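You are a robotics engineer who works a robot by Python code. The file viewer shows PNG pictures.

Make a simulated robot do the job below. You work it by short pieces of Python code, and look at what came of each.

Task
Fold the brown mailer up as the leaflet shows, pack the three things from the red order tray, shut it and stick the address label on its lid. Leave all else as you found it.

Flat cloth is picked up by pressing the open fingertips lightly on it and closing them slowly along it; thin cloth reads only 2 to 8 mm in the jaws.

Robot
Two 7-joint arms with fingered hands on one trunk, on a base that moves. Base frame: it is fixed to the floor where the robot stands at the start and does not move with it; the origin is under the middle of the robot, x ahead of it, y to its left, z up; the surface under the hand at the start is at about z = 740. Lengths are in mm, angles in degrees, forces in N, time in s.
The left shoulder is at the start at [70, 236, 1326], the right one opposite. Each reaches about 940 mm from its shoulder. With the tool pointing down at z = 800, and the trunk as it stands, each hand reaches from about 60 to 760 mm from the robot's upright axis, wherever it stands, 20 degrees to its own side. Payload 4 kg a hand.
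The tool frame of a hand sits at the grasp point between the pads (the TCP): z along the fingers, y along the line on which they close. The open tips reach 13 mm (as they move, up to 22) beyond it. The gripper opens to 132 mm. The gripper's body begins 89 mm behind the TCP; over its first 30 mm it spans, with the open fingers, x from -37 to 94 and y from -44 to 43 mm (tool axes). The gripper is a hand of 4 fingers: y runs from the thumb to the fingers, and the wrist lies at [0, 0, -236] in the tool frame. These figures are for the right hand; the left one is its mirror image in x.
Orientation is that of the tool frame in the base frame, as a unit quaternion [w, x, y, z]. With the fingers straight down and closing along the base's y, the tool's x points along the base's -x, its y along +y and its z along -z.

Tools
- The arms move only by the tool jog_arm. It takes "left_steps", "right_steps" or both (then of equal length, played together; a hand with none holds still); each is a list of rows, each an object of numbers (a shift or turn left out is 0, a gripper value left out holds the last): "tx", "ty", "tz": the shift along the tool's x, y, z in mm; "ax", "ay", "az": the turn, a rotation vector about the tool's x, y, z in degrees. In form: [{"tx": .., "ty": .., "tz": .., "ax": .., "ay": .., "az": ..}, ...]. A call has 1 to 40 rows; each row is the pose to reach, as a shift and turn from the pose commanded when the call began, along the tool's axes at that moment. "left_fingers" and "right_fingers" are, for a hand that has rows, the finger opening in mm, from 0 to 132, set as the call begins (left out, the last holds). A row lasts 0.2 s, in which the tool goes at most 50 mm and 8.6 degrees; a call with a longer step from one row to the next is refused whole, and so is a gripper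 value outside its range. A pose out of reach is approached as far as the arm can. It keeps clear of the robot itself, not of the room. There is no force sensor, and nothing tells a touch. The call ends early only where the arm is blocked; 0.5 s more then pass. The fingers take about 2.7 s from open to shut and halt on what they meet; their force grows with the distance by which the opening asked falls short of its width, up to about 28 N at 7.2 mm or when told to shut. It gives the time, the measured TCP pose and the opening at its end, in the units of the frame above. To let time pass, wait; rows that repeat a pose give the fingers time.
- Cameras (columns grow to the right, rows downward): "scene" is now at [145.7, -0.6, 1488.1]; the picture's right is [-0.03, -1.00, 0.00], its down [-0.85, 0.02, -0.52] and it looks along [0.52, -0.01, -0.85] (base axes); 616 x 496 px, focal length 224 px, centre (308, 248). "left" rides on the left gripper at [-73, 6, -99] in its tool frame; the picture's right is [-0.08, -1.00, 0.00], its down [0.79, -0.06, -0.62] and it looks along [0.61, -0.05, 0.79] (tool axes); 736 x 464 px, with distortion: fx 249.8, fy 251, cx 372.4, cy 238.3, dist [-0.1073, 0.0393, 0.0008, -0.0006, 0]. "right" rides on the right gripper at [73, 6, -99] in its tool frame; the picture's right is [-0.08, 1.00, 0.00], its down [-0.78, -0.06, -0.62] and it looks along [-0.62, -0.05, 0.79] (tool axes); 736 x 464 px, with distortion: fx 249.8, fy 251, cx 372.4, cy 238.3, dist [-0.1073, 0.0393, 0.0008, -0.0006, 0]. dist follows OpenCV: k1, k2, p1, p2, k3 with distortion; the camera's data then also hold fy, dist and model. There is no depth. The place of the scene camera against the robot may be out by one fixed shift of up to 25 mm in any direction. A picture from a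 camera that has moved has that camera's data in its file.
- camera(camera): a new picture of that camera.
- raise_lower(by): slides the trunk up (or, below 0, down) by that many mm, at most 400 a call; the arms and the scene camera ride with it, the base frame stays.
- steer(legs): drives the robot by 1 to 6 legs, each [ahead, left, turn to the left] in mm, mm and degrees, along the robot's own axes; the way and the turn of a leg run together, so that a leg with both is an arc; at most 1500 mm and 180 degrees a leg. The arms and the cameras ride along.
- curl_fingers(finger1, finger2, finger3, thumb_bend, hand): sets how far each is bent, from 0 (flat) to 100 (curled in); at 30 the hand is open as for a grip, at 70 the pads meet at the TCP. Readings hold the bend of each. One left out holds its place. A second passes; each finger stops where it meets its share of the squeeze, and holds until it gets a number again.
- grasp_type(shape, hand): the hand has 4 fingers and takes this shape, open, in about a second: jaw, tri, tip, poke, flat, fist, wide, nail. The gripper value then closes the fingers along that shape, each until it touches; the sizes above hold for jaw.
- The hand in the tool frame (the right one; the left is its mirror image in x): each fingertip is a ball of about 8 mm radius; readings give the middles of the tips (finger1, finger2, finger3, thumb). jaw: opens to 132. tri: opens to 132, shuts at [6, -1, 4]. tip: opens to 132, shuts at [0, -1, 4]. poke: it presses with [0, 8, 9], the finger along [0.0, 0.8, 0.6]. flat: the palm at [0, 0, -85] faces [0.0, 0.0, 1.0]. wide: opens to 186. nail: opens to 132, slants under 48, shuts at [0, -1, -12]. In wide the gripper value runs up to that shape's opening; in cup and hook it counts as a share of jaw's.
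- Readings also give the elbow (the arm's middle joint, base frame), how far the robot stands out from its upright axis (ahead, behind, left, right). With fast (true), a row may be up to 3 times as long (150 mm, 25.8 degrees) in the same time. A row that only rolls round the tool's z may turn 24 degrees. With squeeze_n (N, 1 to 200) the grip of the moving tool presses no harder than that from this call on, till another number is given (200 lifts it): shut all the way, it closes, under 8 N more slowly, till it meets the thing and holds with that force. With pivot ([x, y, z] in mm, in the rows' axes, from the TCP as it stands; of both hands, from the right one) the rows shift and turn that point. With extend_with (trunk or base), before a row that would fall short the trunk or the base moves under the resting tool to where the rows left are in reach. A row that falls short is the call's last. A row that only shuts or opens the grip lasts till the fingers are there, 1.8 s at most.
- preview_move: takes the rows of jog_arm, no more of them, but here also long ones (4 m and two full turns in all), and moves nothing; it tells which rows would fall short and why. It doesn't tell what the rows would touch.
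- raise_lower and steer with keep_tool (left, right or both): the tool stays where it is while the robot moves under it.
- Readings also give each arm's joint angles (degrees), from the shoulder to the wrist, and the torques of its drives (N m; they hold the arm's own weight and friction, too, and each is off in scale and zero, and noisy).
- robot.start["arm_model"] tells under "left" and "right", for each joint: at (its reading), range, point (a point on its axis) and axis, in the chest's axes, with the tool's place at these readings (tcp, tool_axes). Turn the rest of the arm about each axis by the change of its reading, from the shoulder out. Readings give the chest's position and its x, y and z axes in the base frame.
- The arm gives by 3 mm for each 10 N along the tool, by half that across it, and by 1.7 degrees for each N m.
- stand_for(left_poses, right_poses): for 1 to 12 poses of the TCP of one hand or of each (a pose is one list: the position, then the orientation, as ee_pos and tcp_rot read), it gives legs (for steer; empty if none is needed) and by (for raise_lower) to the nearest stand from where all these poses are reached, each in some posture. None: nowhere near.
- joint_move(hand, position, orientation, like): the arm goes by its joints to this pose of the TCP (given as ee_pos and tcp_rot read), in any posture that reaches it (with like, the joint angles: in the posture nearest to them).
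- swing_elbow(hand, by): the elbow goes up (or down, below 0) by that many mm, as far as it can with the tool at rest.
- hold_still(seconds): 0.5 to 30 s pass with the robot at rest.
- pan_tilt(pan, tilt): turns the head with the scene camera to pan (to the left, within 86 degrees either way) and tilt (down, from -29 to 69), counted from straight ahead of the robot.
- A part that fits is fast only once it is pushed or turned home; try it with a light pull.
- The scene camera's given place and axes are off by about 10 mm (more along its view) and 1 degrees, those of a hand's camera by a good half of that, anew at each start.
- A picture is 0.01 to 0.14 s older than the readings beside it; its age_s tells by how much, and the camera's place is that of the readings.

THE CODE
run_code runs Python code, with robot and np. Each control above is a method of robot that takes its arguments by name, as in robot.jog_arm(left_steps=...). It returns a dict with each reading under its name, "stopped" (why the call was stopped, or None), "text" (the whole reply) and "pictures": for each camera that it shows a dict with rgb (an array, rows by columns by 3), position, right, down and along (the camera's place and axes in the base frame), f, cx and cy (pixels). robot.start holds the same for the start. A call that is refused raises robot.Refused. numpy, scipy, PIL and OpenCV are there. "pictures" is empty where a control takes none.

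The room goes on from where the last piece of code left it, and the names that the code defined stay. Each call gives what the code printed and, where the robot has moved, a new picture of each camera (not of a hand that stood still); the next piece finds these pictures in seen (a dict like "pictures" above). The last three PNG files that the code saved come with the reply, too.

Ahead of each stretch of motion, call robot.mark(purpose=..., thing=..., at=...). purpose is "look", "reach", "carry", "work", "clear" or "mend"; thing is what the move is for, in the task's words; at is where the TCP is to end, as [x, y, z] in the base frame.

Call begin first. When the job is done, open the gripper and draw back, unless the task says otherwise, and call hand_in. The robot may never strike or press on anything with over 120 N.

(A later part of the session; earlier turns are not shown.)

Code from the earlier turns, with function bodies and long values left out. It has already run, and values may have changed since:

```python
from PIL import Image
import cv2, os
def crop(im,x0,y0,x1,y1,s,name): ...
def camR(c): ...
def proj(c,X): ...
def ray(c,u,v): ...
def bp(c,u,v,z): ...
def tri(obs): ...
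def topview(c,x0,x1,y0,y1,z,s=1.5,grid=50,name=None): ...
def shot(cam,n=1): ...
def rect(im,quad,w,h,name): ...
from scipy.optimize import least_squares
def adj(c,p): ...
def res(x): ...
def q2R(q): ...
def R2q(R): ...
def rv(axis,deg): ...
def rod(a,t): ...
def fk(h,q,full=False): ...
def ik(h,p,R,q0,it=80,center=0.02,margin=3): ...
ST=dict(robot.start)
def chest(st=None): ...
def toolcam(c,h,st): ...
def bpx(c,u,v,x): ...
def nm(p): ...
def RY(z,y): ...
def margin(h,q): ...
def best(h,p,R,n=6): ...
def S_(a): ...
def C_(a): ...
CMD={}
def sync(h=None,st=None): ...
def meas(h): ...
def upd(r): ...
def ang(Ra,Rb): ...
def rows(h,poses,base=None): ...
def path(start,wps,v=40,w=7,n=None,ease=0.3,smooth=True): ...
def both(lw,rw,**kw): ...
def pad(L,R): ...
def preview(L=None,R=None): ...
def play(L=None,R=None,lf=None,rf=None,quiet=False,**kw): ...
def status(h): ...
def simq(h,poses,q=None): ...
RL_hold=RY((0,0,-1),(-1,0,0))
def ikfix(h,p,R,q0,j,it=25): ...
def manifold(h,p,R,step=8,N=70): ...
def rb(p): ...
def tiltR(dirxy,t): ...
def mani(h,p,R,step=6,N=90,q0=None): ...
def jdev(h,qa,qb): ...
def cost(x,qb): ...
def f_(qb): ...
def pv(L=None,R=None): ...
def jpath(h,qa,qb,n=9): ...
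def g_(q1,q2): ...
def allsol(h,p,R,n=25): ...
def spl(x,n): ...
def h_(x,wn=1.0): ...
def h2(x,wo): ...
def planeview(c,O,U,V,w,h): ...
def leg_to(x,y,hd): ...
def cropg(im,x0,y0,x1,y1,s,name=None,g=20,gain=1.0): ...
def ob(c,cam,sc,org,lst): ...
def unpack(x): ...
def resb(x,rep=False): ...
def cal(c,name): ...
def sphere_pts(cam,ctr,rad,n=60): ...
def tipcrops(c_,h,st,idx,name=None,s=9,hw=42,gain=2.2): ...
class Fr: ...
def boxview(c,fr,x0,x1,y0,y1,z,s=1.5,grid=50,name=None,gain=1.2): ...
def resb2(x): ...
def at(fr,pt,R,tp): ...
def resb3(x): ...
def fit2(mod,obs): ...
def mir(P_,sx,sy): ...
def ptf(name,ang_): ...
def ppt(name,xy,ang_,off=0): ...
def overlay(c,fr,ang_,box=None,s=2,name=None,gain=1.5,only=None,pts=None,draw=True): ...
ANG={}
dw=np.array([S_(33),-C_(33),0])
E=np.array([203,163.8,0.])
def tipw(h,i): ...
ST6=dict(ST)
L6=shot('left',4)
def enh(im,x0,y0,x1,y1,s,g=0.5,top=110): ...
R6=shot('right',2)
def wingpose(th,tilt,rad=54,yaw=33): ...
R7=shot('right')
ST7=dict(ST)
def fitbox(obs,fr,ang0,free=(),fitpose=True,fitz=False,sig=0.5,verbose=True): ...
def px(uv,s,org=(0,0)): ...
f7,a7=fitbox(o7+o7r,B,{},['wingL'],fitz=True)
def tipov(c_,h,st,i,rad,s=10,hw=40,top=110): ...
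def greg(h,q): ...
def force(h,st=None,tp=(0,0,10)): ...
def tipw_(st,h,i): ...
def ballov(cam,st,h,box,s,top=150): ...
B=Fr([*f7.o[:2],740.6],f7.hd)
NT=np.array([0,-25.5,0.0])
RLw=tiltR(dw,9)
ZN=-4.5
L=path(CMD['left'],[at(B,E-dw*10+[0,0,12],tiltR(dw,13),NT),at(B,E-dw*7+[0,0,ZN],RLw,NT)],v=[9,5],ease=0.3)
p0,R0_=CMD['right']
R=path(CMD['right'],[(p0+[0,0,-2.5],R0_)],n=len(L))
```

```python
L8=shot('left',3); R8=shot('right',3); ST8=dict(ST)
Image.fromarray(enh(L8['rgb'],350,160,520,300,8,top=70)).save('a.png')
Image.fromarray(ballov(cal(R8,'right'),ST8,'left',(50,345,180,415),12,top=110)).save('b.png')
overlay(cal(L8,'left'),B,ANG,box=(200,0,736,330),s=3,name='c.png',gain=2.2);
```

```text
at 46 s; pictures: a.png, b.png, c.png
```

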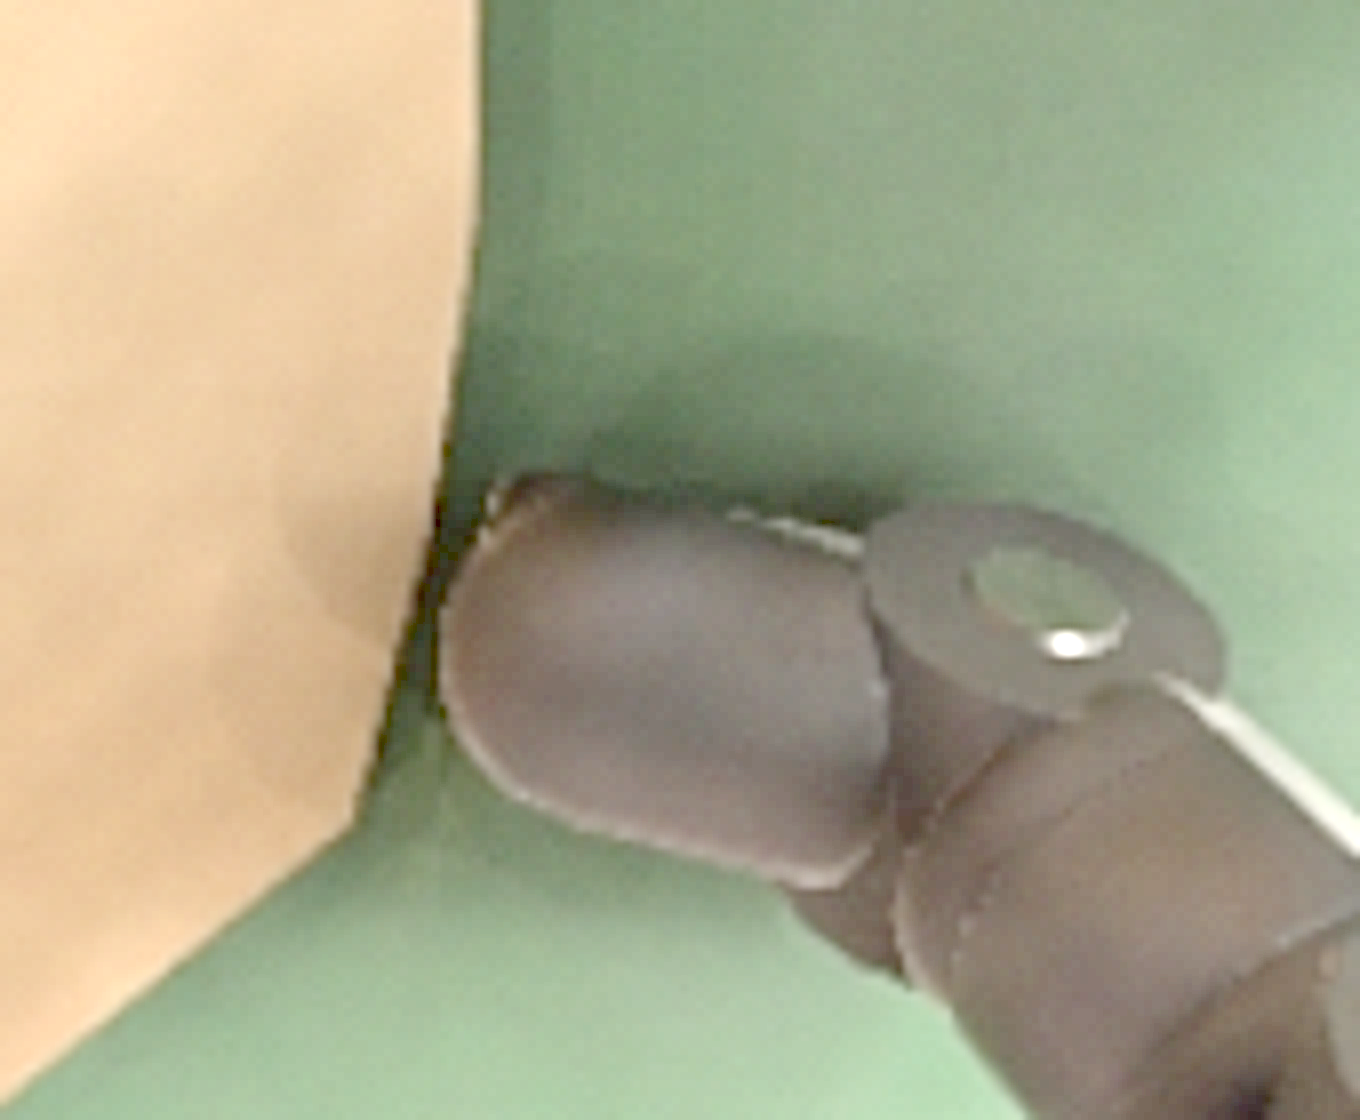

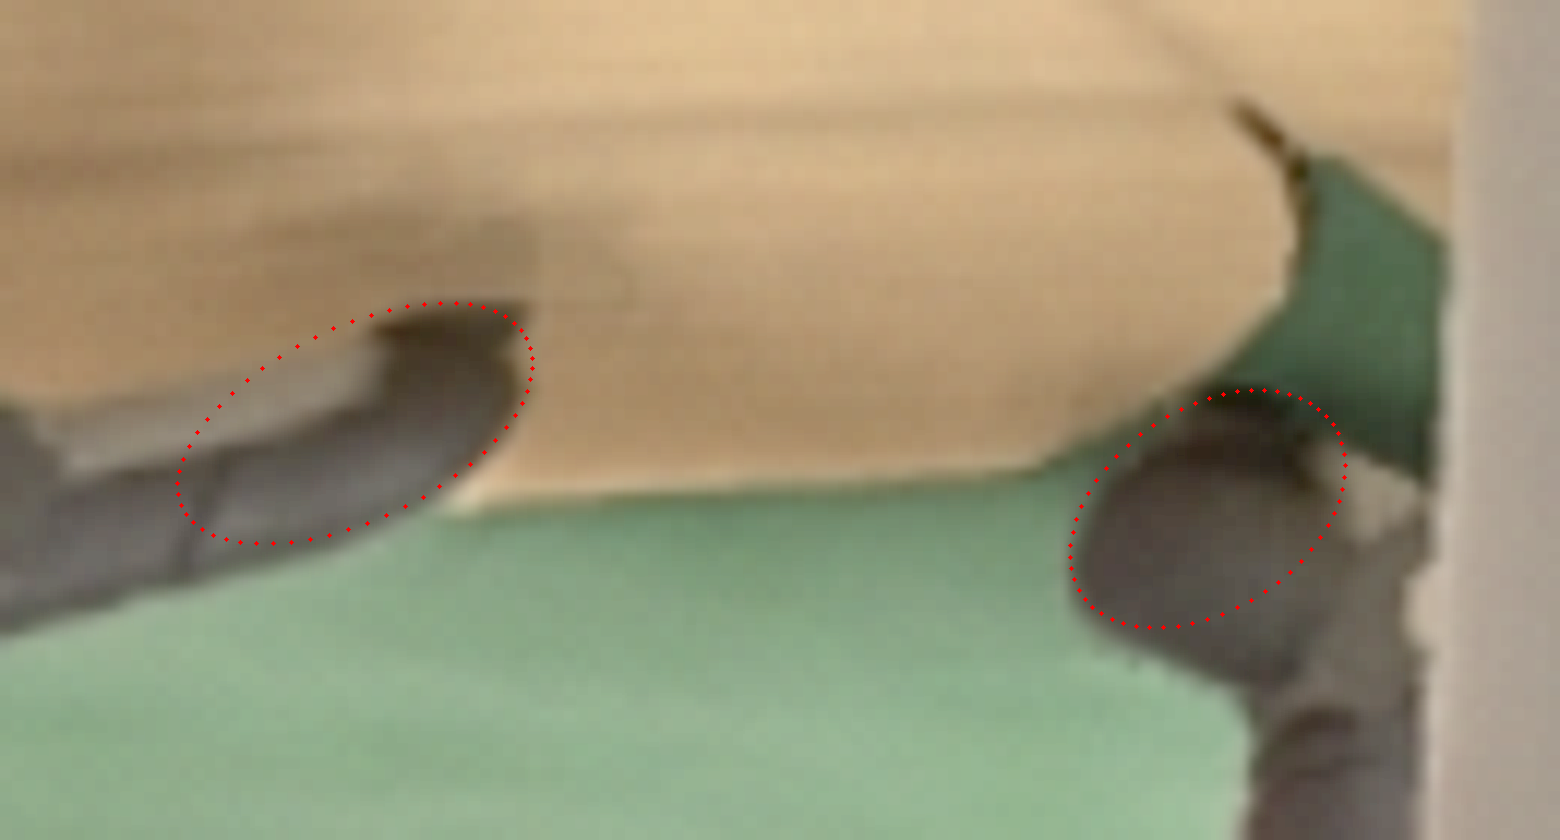

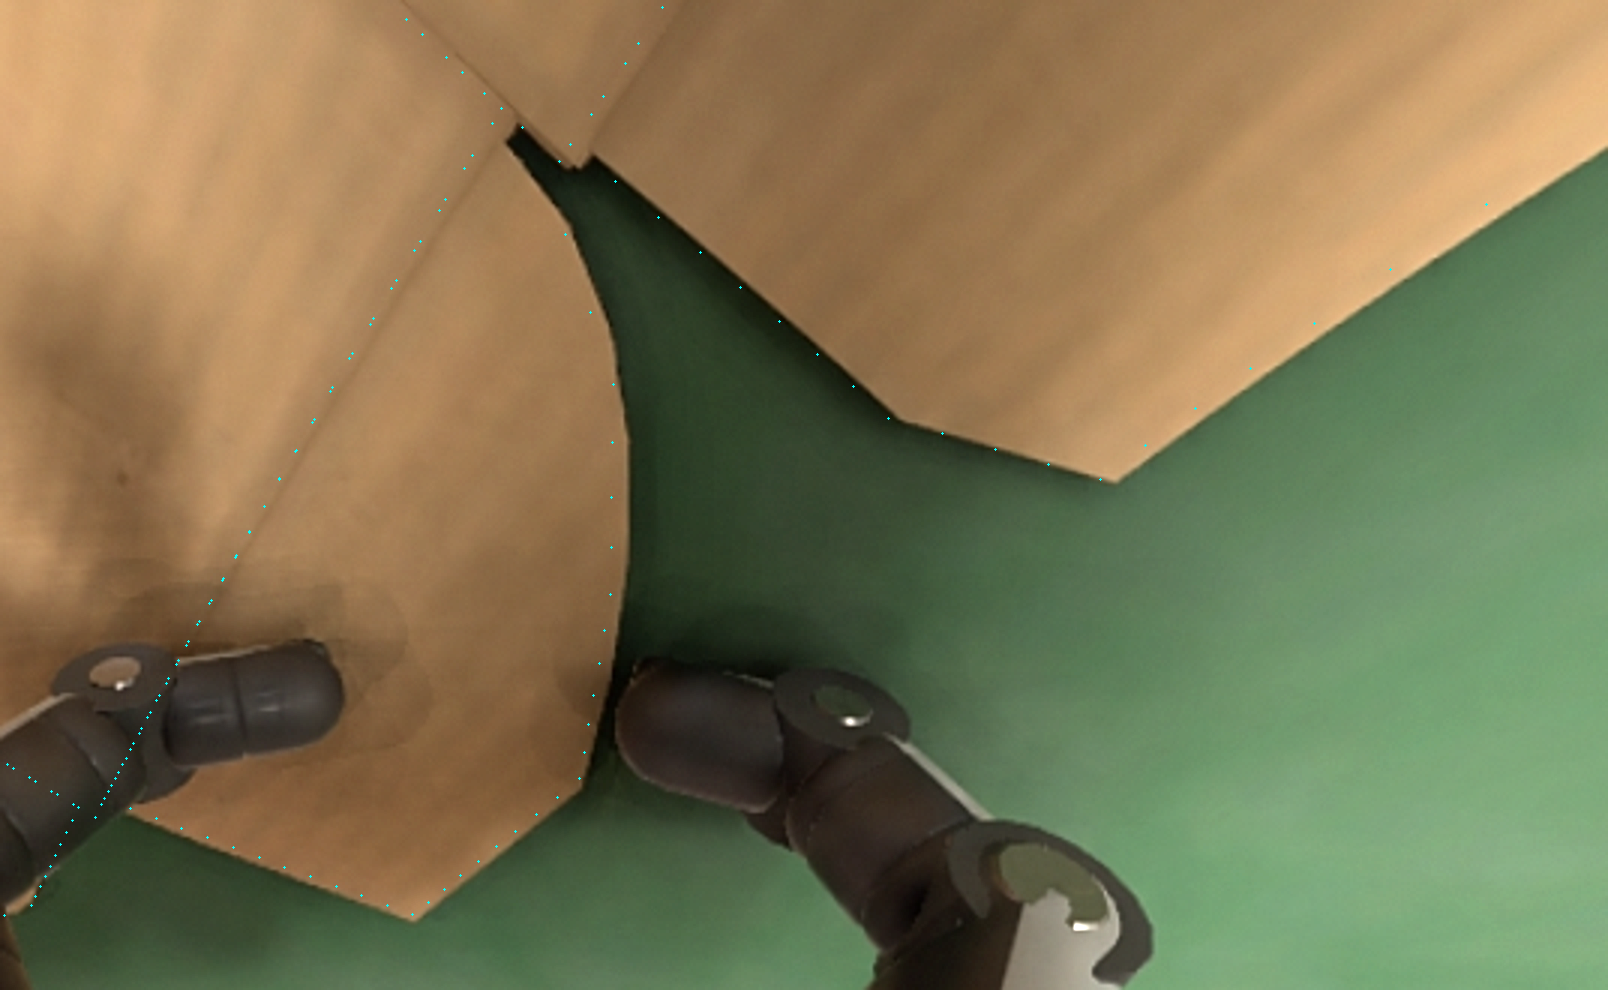

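```python
ZN=-6.0
La=path(CMD['left'],[at(B,E-dw*3+[0,0,ZN],RLw,NT),at(B,E+dw*4.5+[0,0,ZN+0.5],RLw,NT)],v=2.5,ease=0)
N0=E+dw*4.5+[0,0,-4.0]
def wingpose(th,tilt,push=0,yaw=33):
    n_=N0+np.array([0,-54+54*C_(th),54*S_(th)])+push*np.array([0.3,-C_(th),-S_(th)])
    return at(B,n_,tiltR((S_(yaw),-C_(yaw)),tilt),NT)
Lb=[wingpose(th,9+th*0.35,0.13*th) for th in (0,2,4,7,10,13,16,19,22,25,28)]
print(pv(La+Lb))
robot.mark(purpose='work',thing='brown mailer',at=Lb[-1][0].round().tolist())
r=play(La+Lb); print(force('left'),ST['left_fingertips'],B.inv(tipw('left',3)))
```

```text
every row is in reach
left pos [ 691.9 -369.4  770.3] err [-0.8 -1.7  1.8] rot err [-0.1  0.3 -0.1] w 39.0 q [ 75.  23. -99.  60. -53.   3.  65.]
(array([-0.7,  0. , -0. ]), array([-0.1,  1.2,  0.5,  0.1,  0.3,  0.1,  0. ])) [[-23.8, 101.0, -12.6], [-0.2, 27.0, -11.0], [23.0, 102.0, -12.6], [0.3, -28.6, -12.4]] [202.9 154.7  32.2]
at 49 s; pictures: scene, left
```

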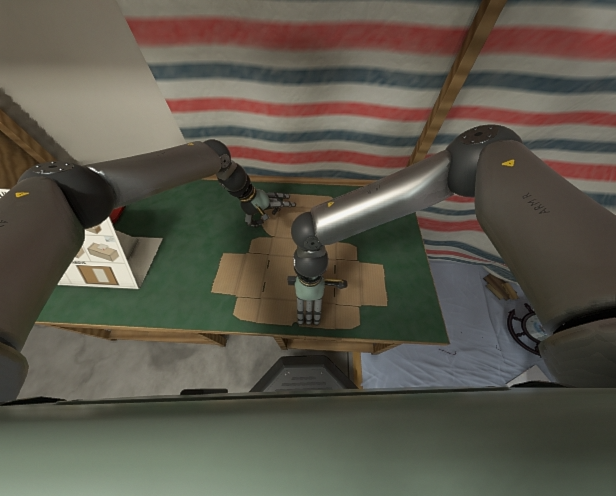

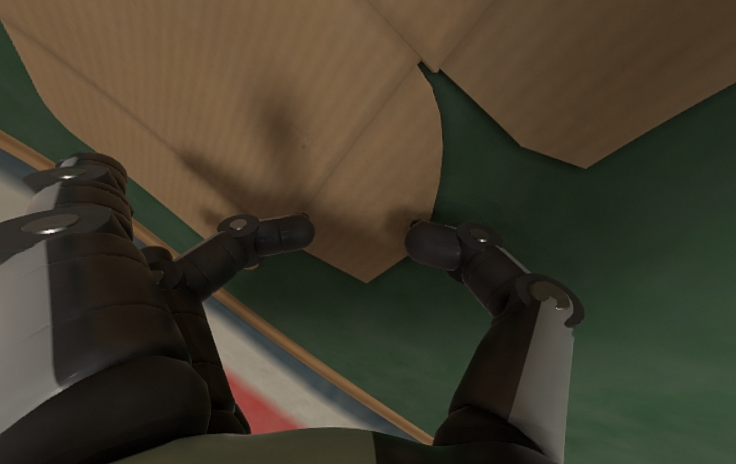

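```python
L9=seen['left']; R9=shot('right',2); ST9=dict(ST)
overlay(cal(L9,'left'),B,ANG,box=(200,0,736,330),s=3,name='a.png',gain=2.0)
overlay(cal(R9,'right'),B,ANG,box=(0,290,240,464),s=6,name='b.png',gain=1.8)
overlay(cal(R9,'right'),B,ANG,s=2,name='c.png',gain=1.8);
```

```text
at 49 s; pictures: a.png, b.png, c.png
```

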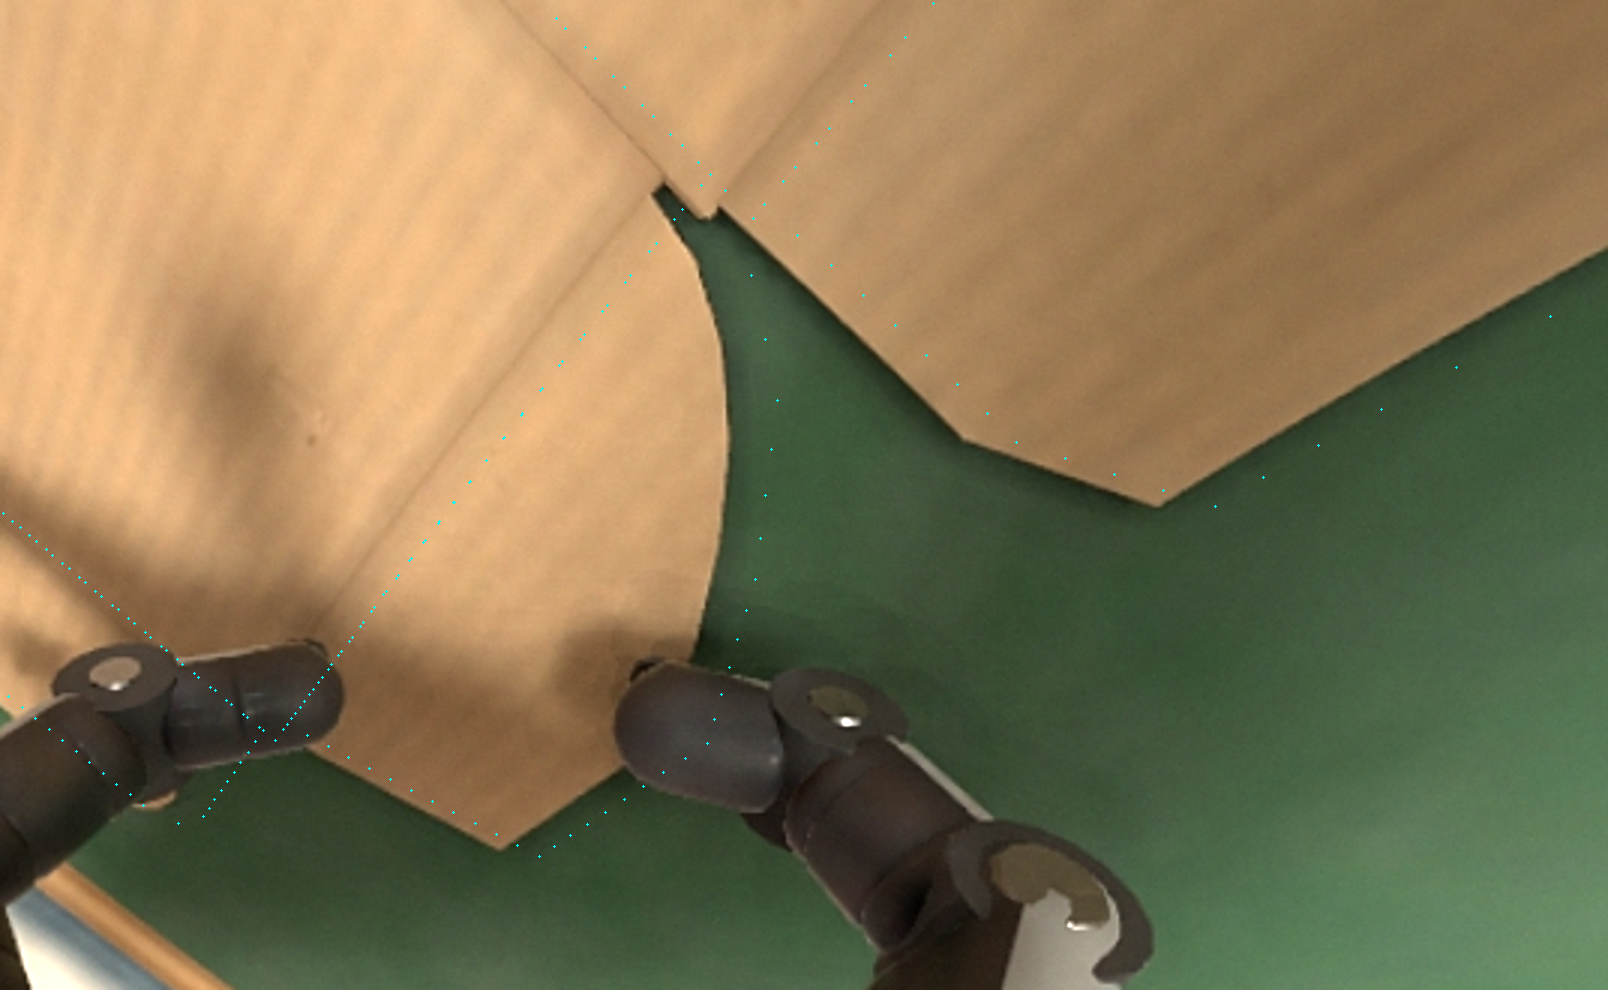

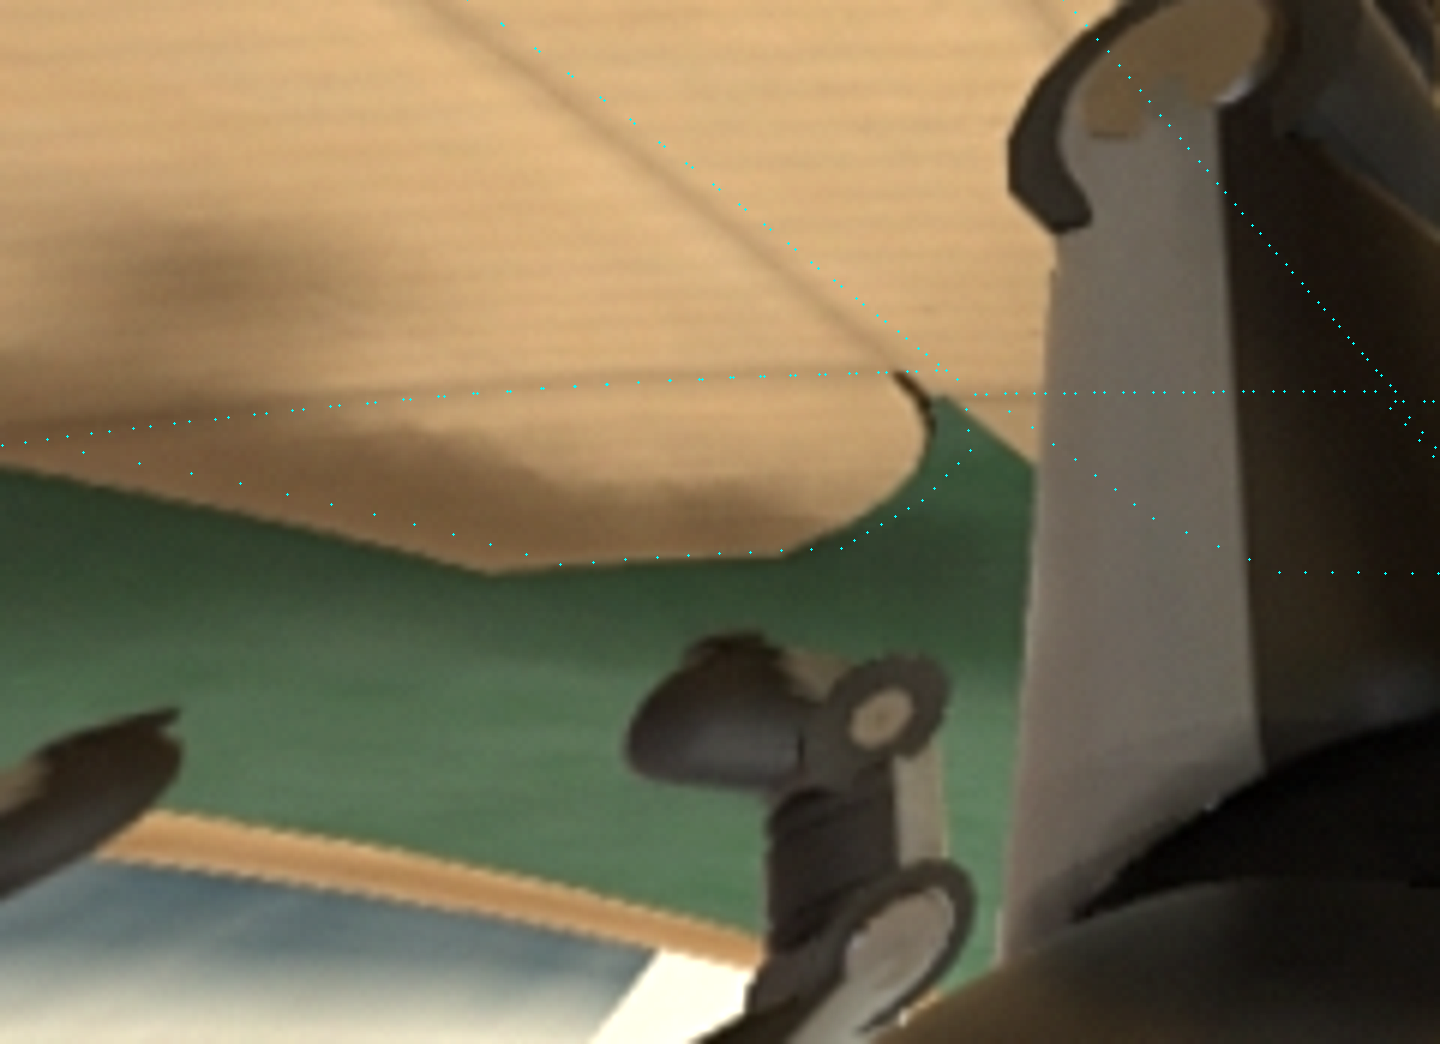

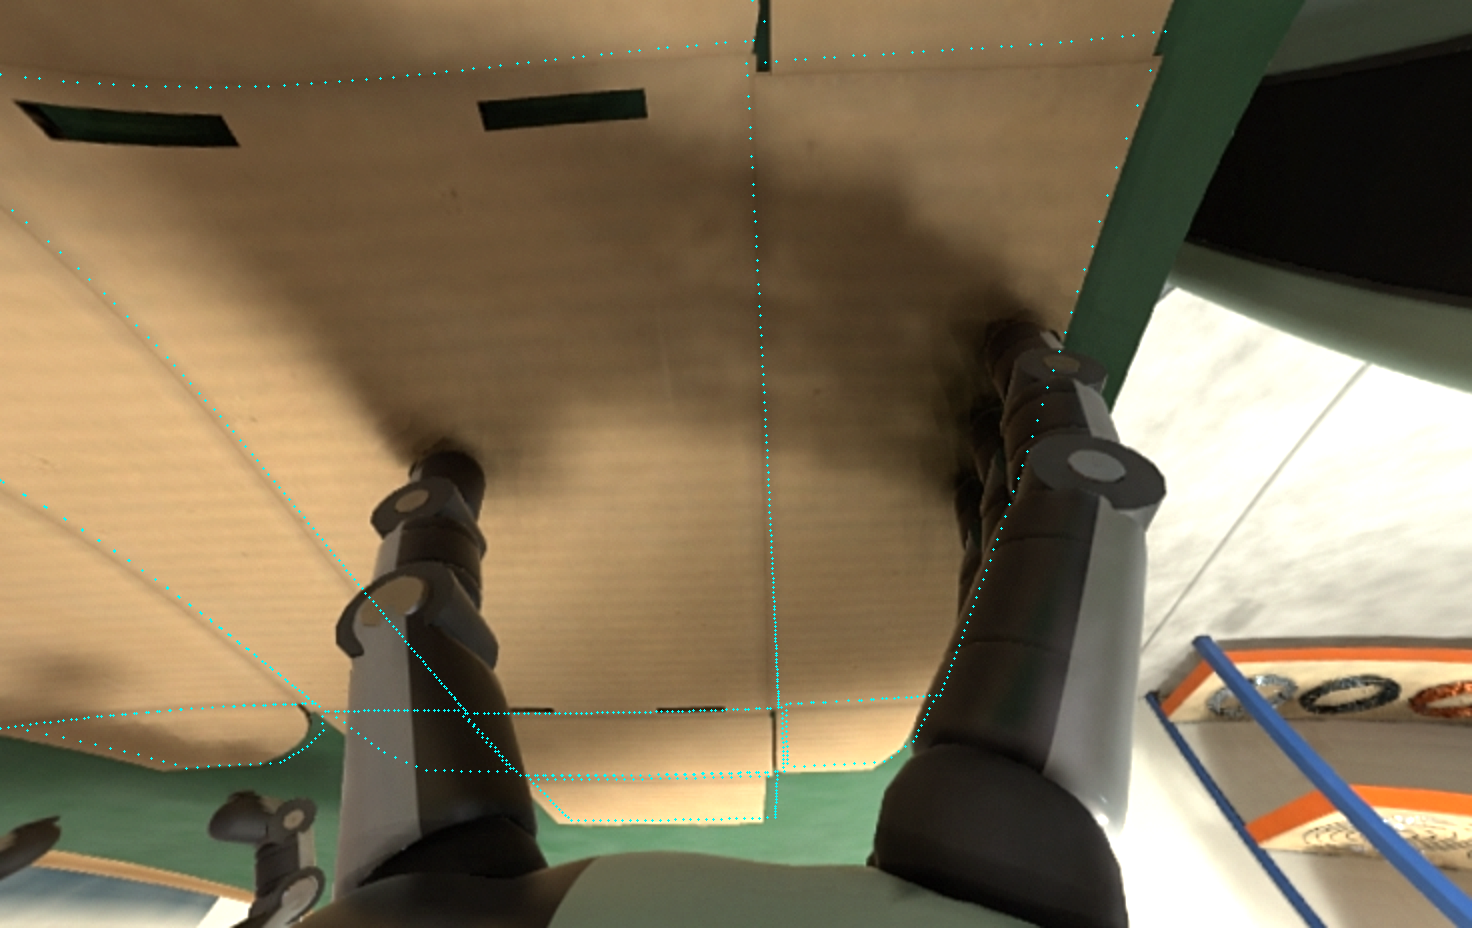

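```python
def fitbox(obs,fr,ang0,free=(),fitpose=True,fitz=False,sig=0.5,verbose=True,off=1.3):
    def mk(x):
        f=Fr(fr.p([x[0],x[1],x[3]]),fr.hd+x[2]); a=dict(ang0)
        for k,v in zip(free,x[4:]): a[k]=v
        return f,a
    def rs(x):
        f,a=mk(x); r=[]
        for c_,pn,xy,uv in obs: r+=list((proj(c_,f.p(ppt(pn,xy,a,off)))-uv)/sig)
        return np.r_[r,x[:3]/(30 if fitpose else 0.01),x[3]/(5 if fitz else 0.01),[(v-ang0.get(k,0))/60 for k,v in zip(free,x[4:])]]
    s_=least_squares(rs,np.r_[0,0,0,0,[ang0.get(k,0) for k in free]],loss='soft_l1'); f,a=mk(s_.x)
    if verbose: print('shift',s_.x[:4].round(2).tolist(),{k:round(float(a[k]),1) for k in free},'res',(rs(s_.x)[:2*len(obs)]*sig).round(1))
    return f,a
c9=cal(L9,'left'); r9=cal(R9,'right')
o=[(c9,'earBL',(134.4,188),px((1158,506),3,(200,0))),(c9,'earBL',(147,163),px((963,438),3,(200,0))),(c9,'earBL',(150,116.5),px((719,207),3,(200,0))),(c9,'wingL',(272.8,173.4),px((500,850),3,(200,0))),
(r9,'wingL',(272.8,173.4),px((490,576),6,(0,290))),(r9,'wingL',(217.9,173.6),px((783,557),6,(0,290))),
(r9,'base',(24.7,-112.1),px((231,131),2)),(r9,'base',(-24.7,-112.1),px((482,116),2)),(r9,'base',(-56.6,-112.1),px((646,103),2)),(r9,'base',(-78.5,-116),px((764,71),2)),(r9,'base',(-78.5,116),px((773,710),2)),(r9,'sideL',(-70.9,273.7),px((763,823),2))]
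B,a_=fitbox(o,B,{},['wingL'])
print(B.o,B.hd)
EDGE=[Fr([536.8,-439.9,741],-14.6).p([-268+0.058*y,y,0]) for y in (-200,200)]
print([B.inv(e) for e in EDGE],[B.inv(bp(r9,u/2,v/2,740.6)) for u,v in [(1305,0),(1165,300),(1115,410)]])
print(B.inv(meas('right')[0]),B.inv(np.r_[ST['robot x, y, heading'][:2],0]))
Rh=RL_hold
Rk=rv((0,-1,0),12)@RL_hold; print(Rk[:,2])
L=path(CMD['left'],[B.pose((120,170,110),tiltR((0,-1),10)),B.pose((-110,110,105),Rk)],v=45,w=8)
R=path(CMD['right'],[B.pose((-50,-40,30),Rh),B.pose((55,-68,34),Rh),B.pose((65,-70,13),Rh)],v=[12,22,6])
Lh=path(L[-1],[B.pose((-205,20,20),Rk),B.pose((-195,20,-18),Rk),B.pose((-125,20,55),RL_hold)])
print(len(L),len(R),pv(L+Lh,R),simq('left',L+Lh[:8]))
```

```text
shift [1.84, 0.25, -1.41, 0.0] {'wingL': 1.0} res [-0.8  6.4  1.   6.3  2.8  5.9  0.4  2.5 -1.2 -0.9 -0.1 -0.7  0.4 -0.6  0.4 -0.4  0.7 -0.5 -0.2 -0.5  0.1  0.3 -0.1 -1. ]
[ 445.1 -423.3  740.6] -19.586812384218998
[array([-169.2, -208.5,    0.4]), array([-180.9,  192. ,    0.4])] [array([-172.5, -120.2,   -0. ]), array([-176.1,  -70.2,   -0. ]), array([-176. ,  -39.3,   -0. ])]
[-64.5 -34.8  14. ] [-439.4  -48.6 -740.6]
[ 0.2  0.  -1. ]
19 14 every row is in reach (array([  78.,   11., -119.,  120.,  -69.,  -28.,   11.]), 5)
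at 49 s; pictures: scene
```

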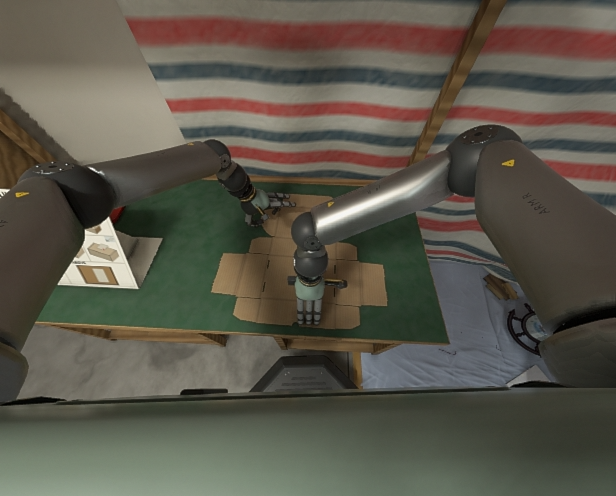

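```python
R=path(CMD['right'],[B.pose((-50,-40,32),Rh),B.pose((55,-68,38),Rh),B.pose((65,-70,15),Rh)],v=[12,22,6])
robot.mark(purpose='reach',thing='brown mailer',at=R[-1][0].round().tolist())
r=play(L,R,rf=104); print(force('right'),ST['right_fingertips'],B.inv(meas('right')[0]))
r=upd(robot.grasp_type(shape='jaw',hand='left'))
r=upd(robot.curl_fingers(finger1=80,finger2=80,finger3=80,thumb_bend=5,hand='left')); print(ST['left_fingertips'],ST['left_bend'])
```

```text
left pos [ 376.9 -282.2  848. ] err [-1.5  0.6  2.4] rot err [-0.2  0.3  0.1] w 39.0 q [  94.   27. -118.  139.  -72.  -29.   13.]
right pos [ 482.4 -512.2  757.6] err [-0.5 -1.2  2. ] rot err [0.  0.2 0.4] w 103.2 q [  87.   15. -120.   89.  -59.   -3.  -10.]
(array([0.1, 0.2, 1.9]), array([-1.5,  0.5,  0.5, -0.2, -0.2, -0. ,  0.3])) [[23.3, 60.2, 4.4], [0.3, 59.7, 5.1], [-23.3, 59.9, 5.1], [-0.1, -59.8, 3.6]] [ 64.9 -71.3  17. ]
[[-22.8, 19.2, 8.2], [0.0, 19.5, 8.5], [22.1, 19.6, 7.7], [0.1, -93.1, -7.9]] [62.0, 62.0, 62.0, 31.0]
at 56 s; pictures: scene, right, left
```

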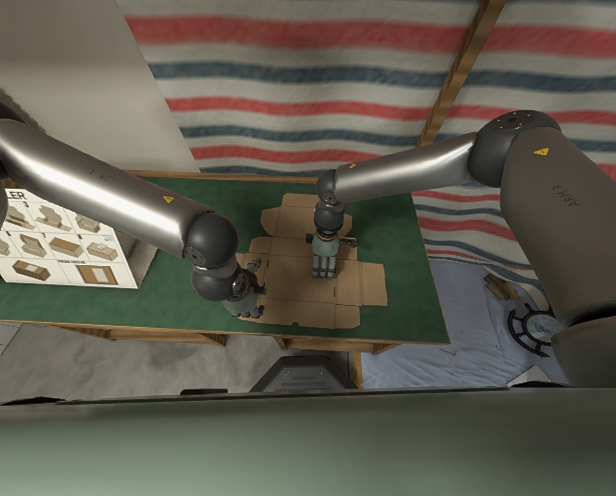

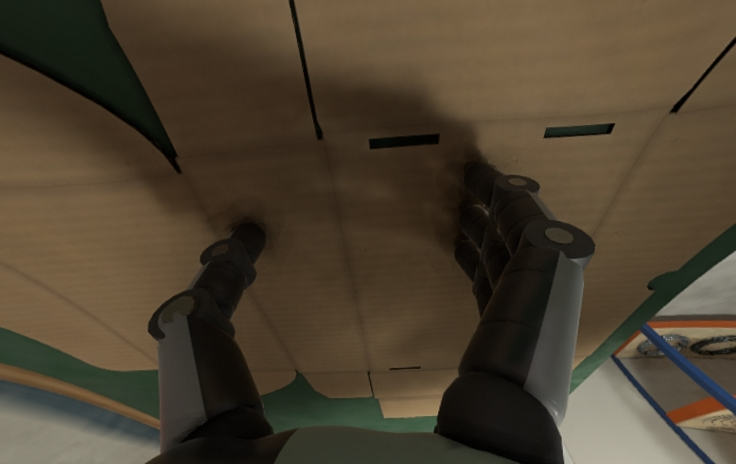

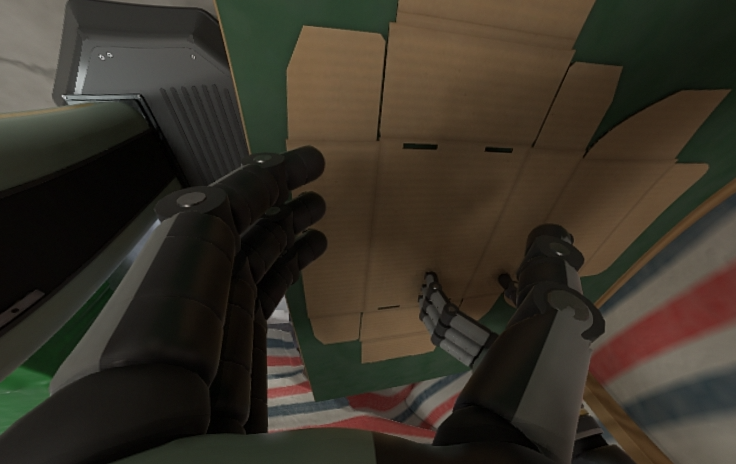

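```python
r=robot.camera(camera='left'); print(r['text'])
```

```text
taken
at 56 s; pictures: none, as the robot has not moved
```

```python
p0,R0_=CMD['right']; p1=p0+[0,0,-3.8]
R=path(CMD['right'],[(p1,R0_)],n=2)+path((p1,R0_),[(p1+B.R@[-80,4,0],rv((0,0,1),4)@R0_)],v=14,ease=0.8)
L=path(CMD['left'],[B.pose((-195,40,60),Rk)],n=len(R))
print(pv(L,R))
robot.mark(purpose='work',thing='brown mailer',at=R[-1][0].round().tolist())
r=play(L,R); print(force('right'),ST['left_fingertips'],ST['left_bend'])
```

```text
every row is in reach
left pos [ 275.3 -318.4  802.3] err [0.5 1.8 1.7] rot err [-0.2  0.3  0.1] w 76.2 q [  89.   -4. -128.  138.  -72.  -37.   44.]
right pos [ 412.1 -482.1  755.8] err [ 3.2 -1.7  4. ] rot err [0.3 0.2 0.1] w 103.5 q [  86.   16. -120.  103.  -60.  -11.   -3.]
(array([ 4.5, -0.9, 13.9]), array([-8.3, -0.4, -2.4,  1.8, -0.1,  0.9,  0.1])) [[-22.2, -7.8, -7.2], [0.3, -8.2, -8.6], [22.4, -8.0, -8.3], [0.5, -95.9, -8.3]] [80.0, 80.0, 80.0, 25.0]
at 59 s; pictures: scene, right, left
```

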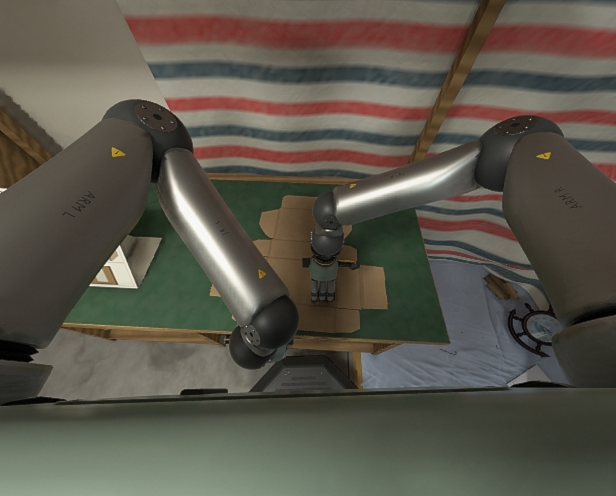

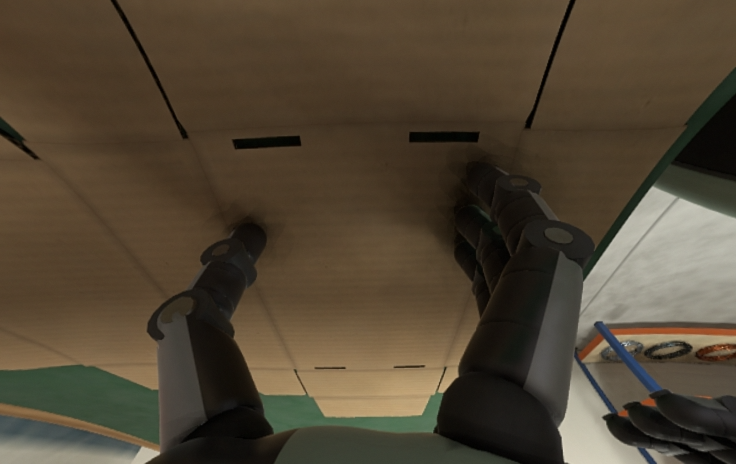

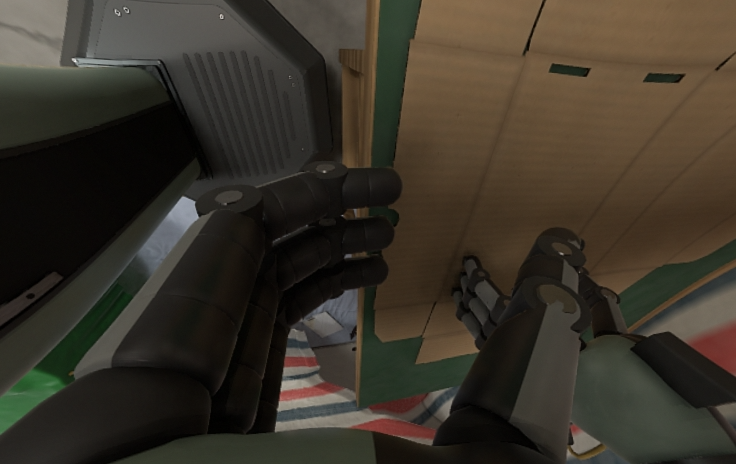

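```python
R10,L10=seen['right'],seen['left']; ST10=dict(ST); r10=cal(R10,'right'); c10=cal(L10,'left')
o=[(r10,'base',(56.6,-112.1),(233.5,144.5)),(r10,'base',(24.7,-112.1),(301,141)),(r10,'base',(-24.7,-112.1),(409.5,137)),(r10,'base',(-56.6,-112.1),(479,136.5)),(r10,'base',(78.5,-116),(186,138)),(r10,'base',(-78.5,-116),(527,128)),(r10,'base',(78.5,116),(296,370)),(r10,'base',(-78.5,116),(445,368))]
B,a_=fitbox(o,B,{}); print(B.o,B.hd)
print([B.inv(e) for e in EDGE],[B.inv(bp(c10,u,v,740.6)) for u,v in [(379,20),(372,160),(363,300)]])
overlay(c10,B,{},box=(280,0,736,400),s=3,name='a.png',gain=1.7)
overlay(r10,B,{},s=2,name='b.png',gain=1.8)
ctl=toolcam(c10,'left',ST10)
for n_,uv,x in [('f1 DIP',(325,168),-32),('f1 PIP',(229,197),-33),('th DIP',(562,248),-10),('th PIP',(555,295),-11)]: print(n_,bpx(ctl,*uv,x))
ctr_=toolcam(r10,'right',ST10)
for n_,uv,x in [('f1 DIP',(517,183),32),('f1 PIP',(559,236),33),('th DIP',(218,249),10),('th PIP',(177,308),11)]: print('104',n_,bpx(ctr_,*uv,x))
```

```text
shift [-11.62, 0.03, 0.08, 0.0] {} res [ 0.7 -0.3  0.  -0.7 -0.  -0.2 -0.6 -0.   0.7  0.6 -0.6  0.2 -0.8 -0.9  0.6 -1.8]
[ 434.2 -419.3  740.6] -19.50402244177431
[array([-157.9, -208.3,    0.4]), array([-169. ,  192.2,    0.4])] [array([-168.8,  124.9,   -0. ]), array([-166.2,   50.1,   -0. ]), array([-163.4,  -98. ,   -0. ])]
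f1 DIP [-32.   14.5 -11.8]
f1 PIP [-33.   37.4 -38.5]
th DIP [-10.  -86.3 -21.1]
th PIP [-11.  -65.4 -48.3]
104 f1 DIP [ 32.   65.9 -17. ]
104 f1 PIP [ 33.   61.4 -51.3]
104 th DIP [ 10.  -66.2 -15.3]
104 th PIP [ 11.  -64.5 -50. ]
at 59 s; pictures: a.png, b.png
```

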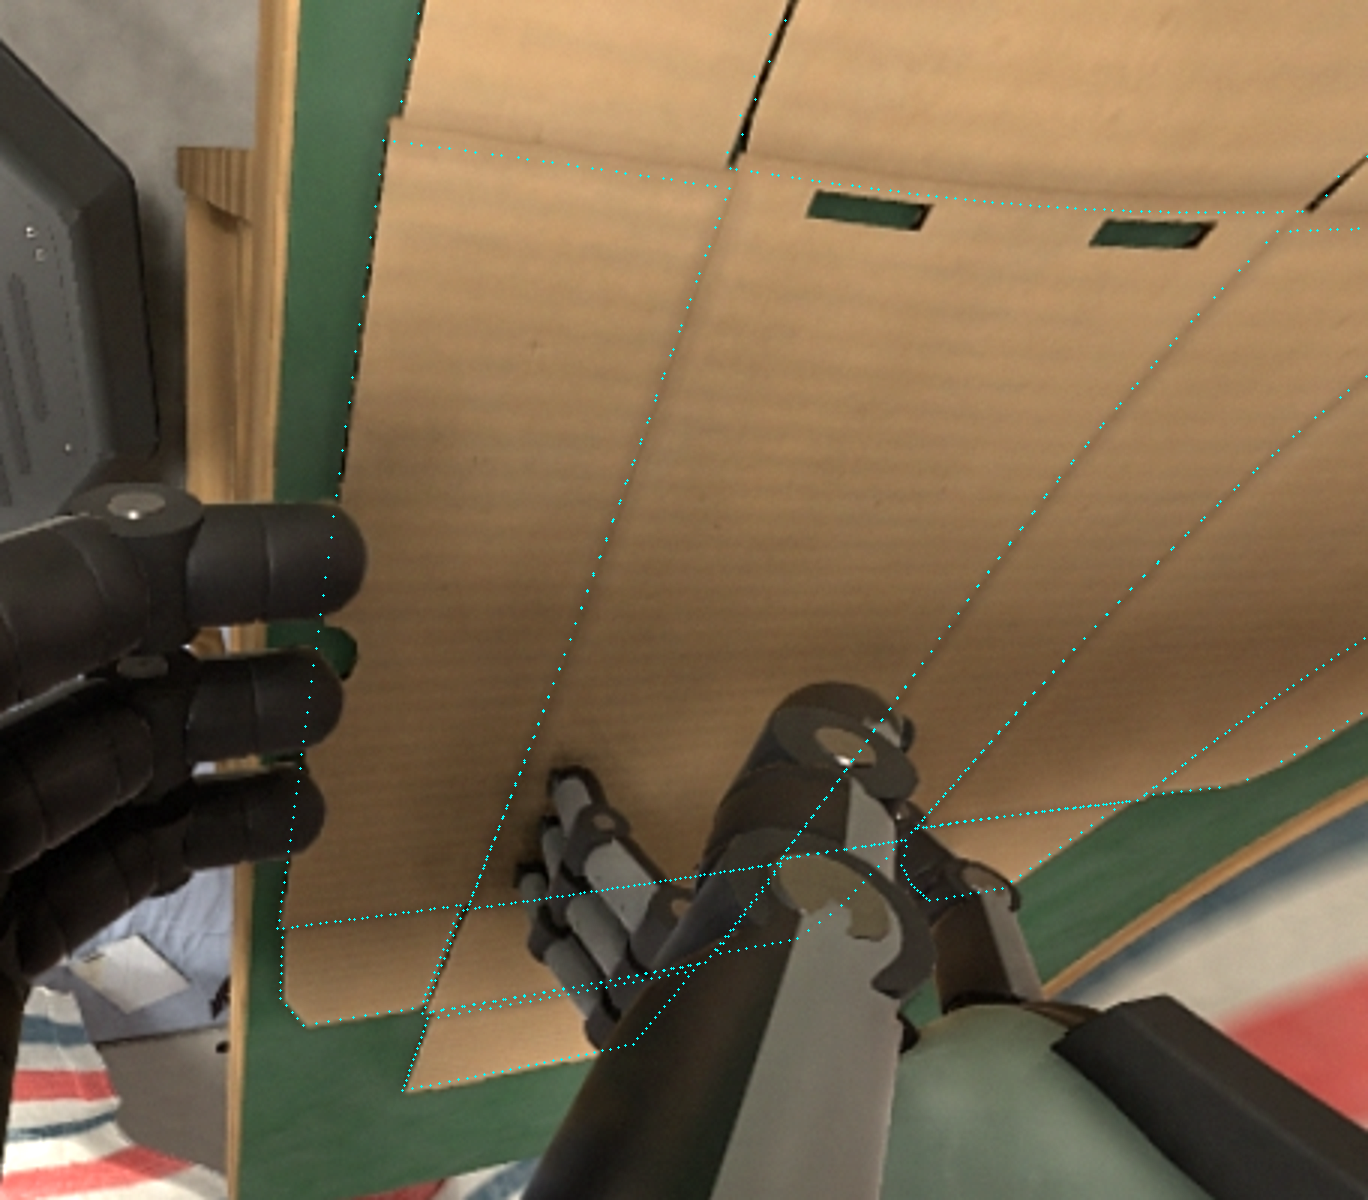

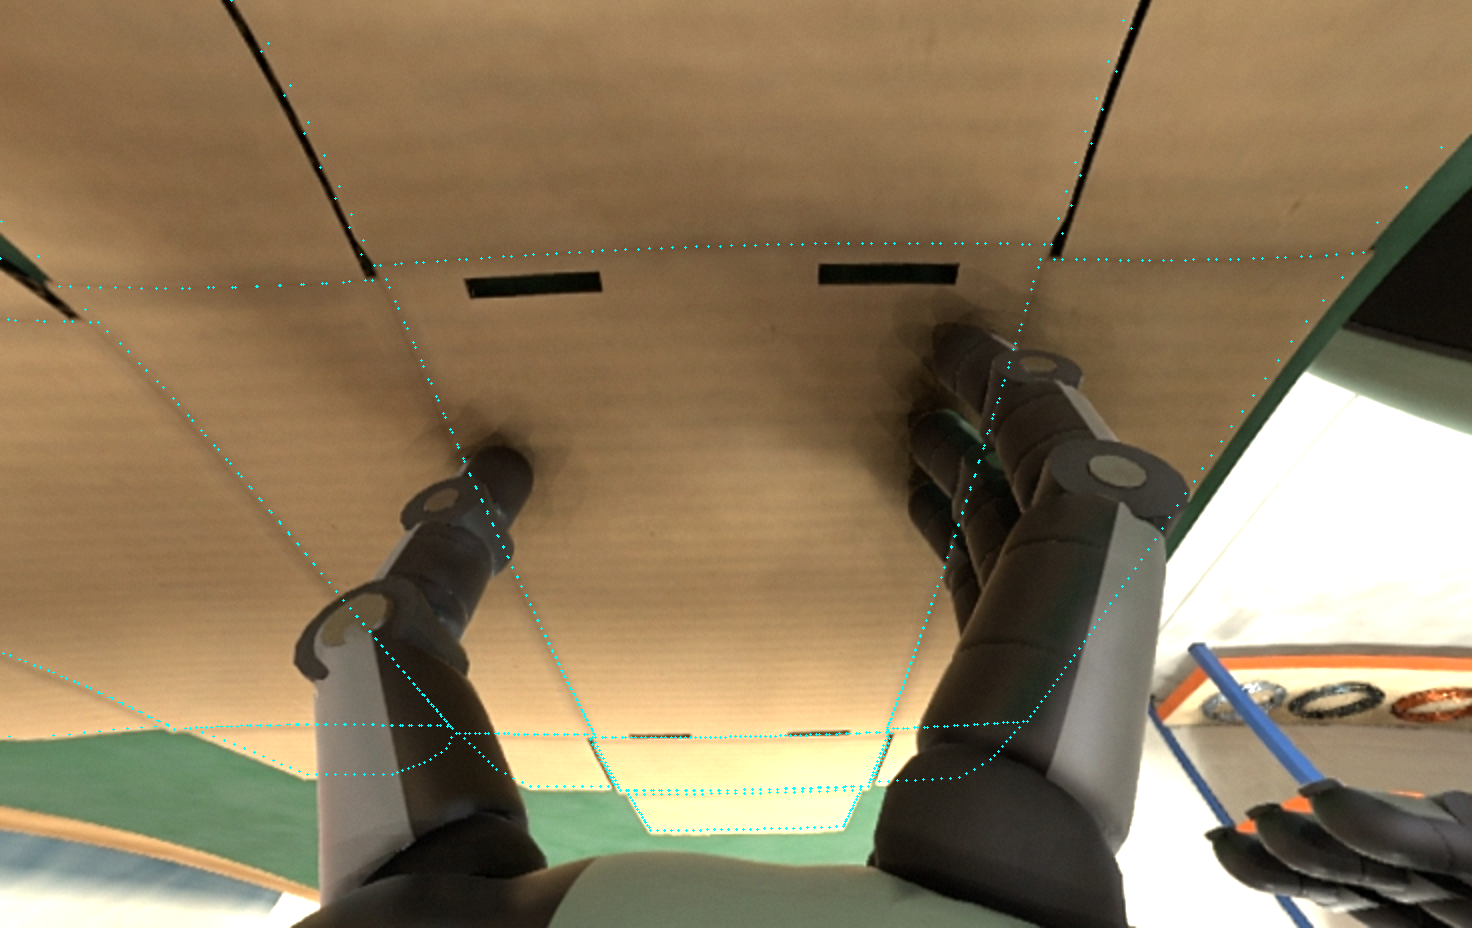

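```python
Rh=RL_hold
R=path(CMD['right'],[B.pose((8,-66,26),Rh),B.pose((62,-66,27),Rh),B.pose((68,-66,9.5),Rh)],v=[7,18,5])
robot.mark(purpose='mend',thing='brown mailer',at=R[-1][0].round().tolist())
r=play(None,R,rf=132); print(force('right'),ST['right_fingertips'])
p1,R0_=CMD['right']
R=path((p1,R0_),[(p1+B.R@[-52,3,0],rv((0,0,1),2)@R0_)],v=10,ease=0.8)
robot.mark(purpose='work',thing='brown mailer',at=R[-1][0].round().tolist())
r=play(None,R); print(force('right'),ST['right_fingertips'])
```

```text
right pos [ 476.1 -504.2  752.3] err [-0.2  0.1  2.2] rot err [0.  0.2 0.1] w 132.0 q [  86.   15. -120.   90.  -59.   -4.   -9.]
(array([-0.7, -0.4, 10.1]), array([-4.7,  0.8, -1.3, -0.6,  0.1, -0.1,  0.1])) [[23.6, 75.4, 5.3], [0.1, 75.1, 5.3], [-23.4, 75.2, 5.2], [0.0, -76.0, 3.7]]
right pos [ 431.6 -486.5  754.8] err [ 3.4 -2.4  4.7] rot err [0.5 0.1 0. ] w 131.9 q [  85.   16. -119.   99.  -60.   -9.   -4.]
(array([ 3.9, -0.4, 11.4]), array([-7. ,  0.1, -2.3,  1.3, -0.1,  0.9,  0.1])) [[23.3, 74.0, 4.7], [0.0, 73.8, 5.8], [-23.4, 75.2, 5.2], [-0.1, -76.0, 2.9]]
at 64 s; pictures: scene, right
```

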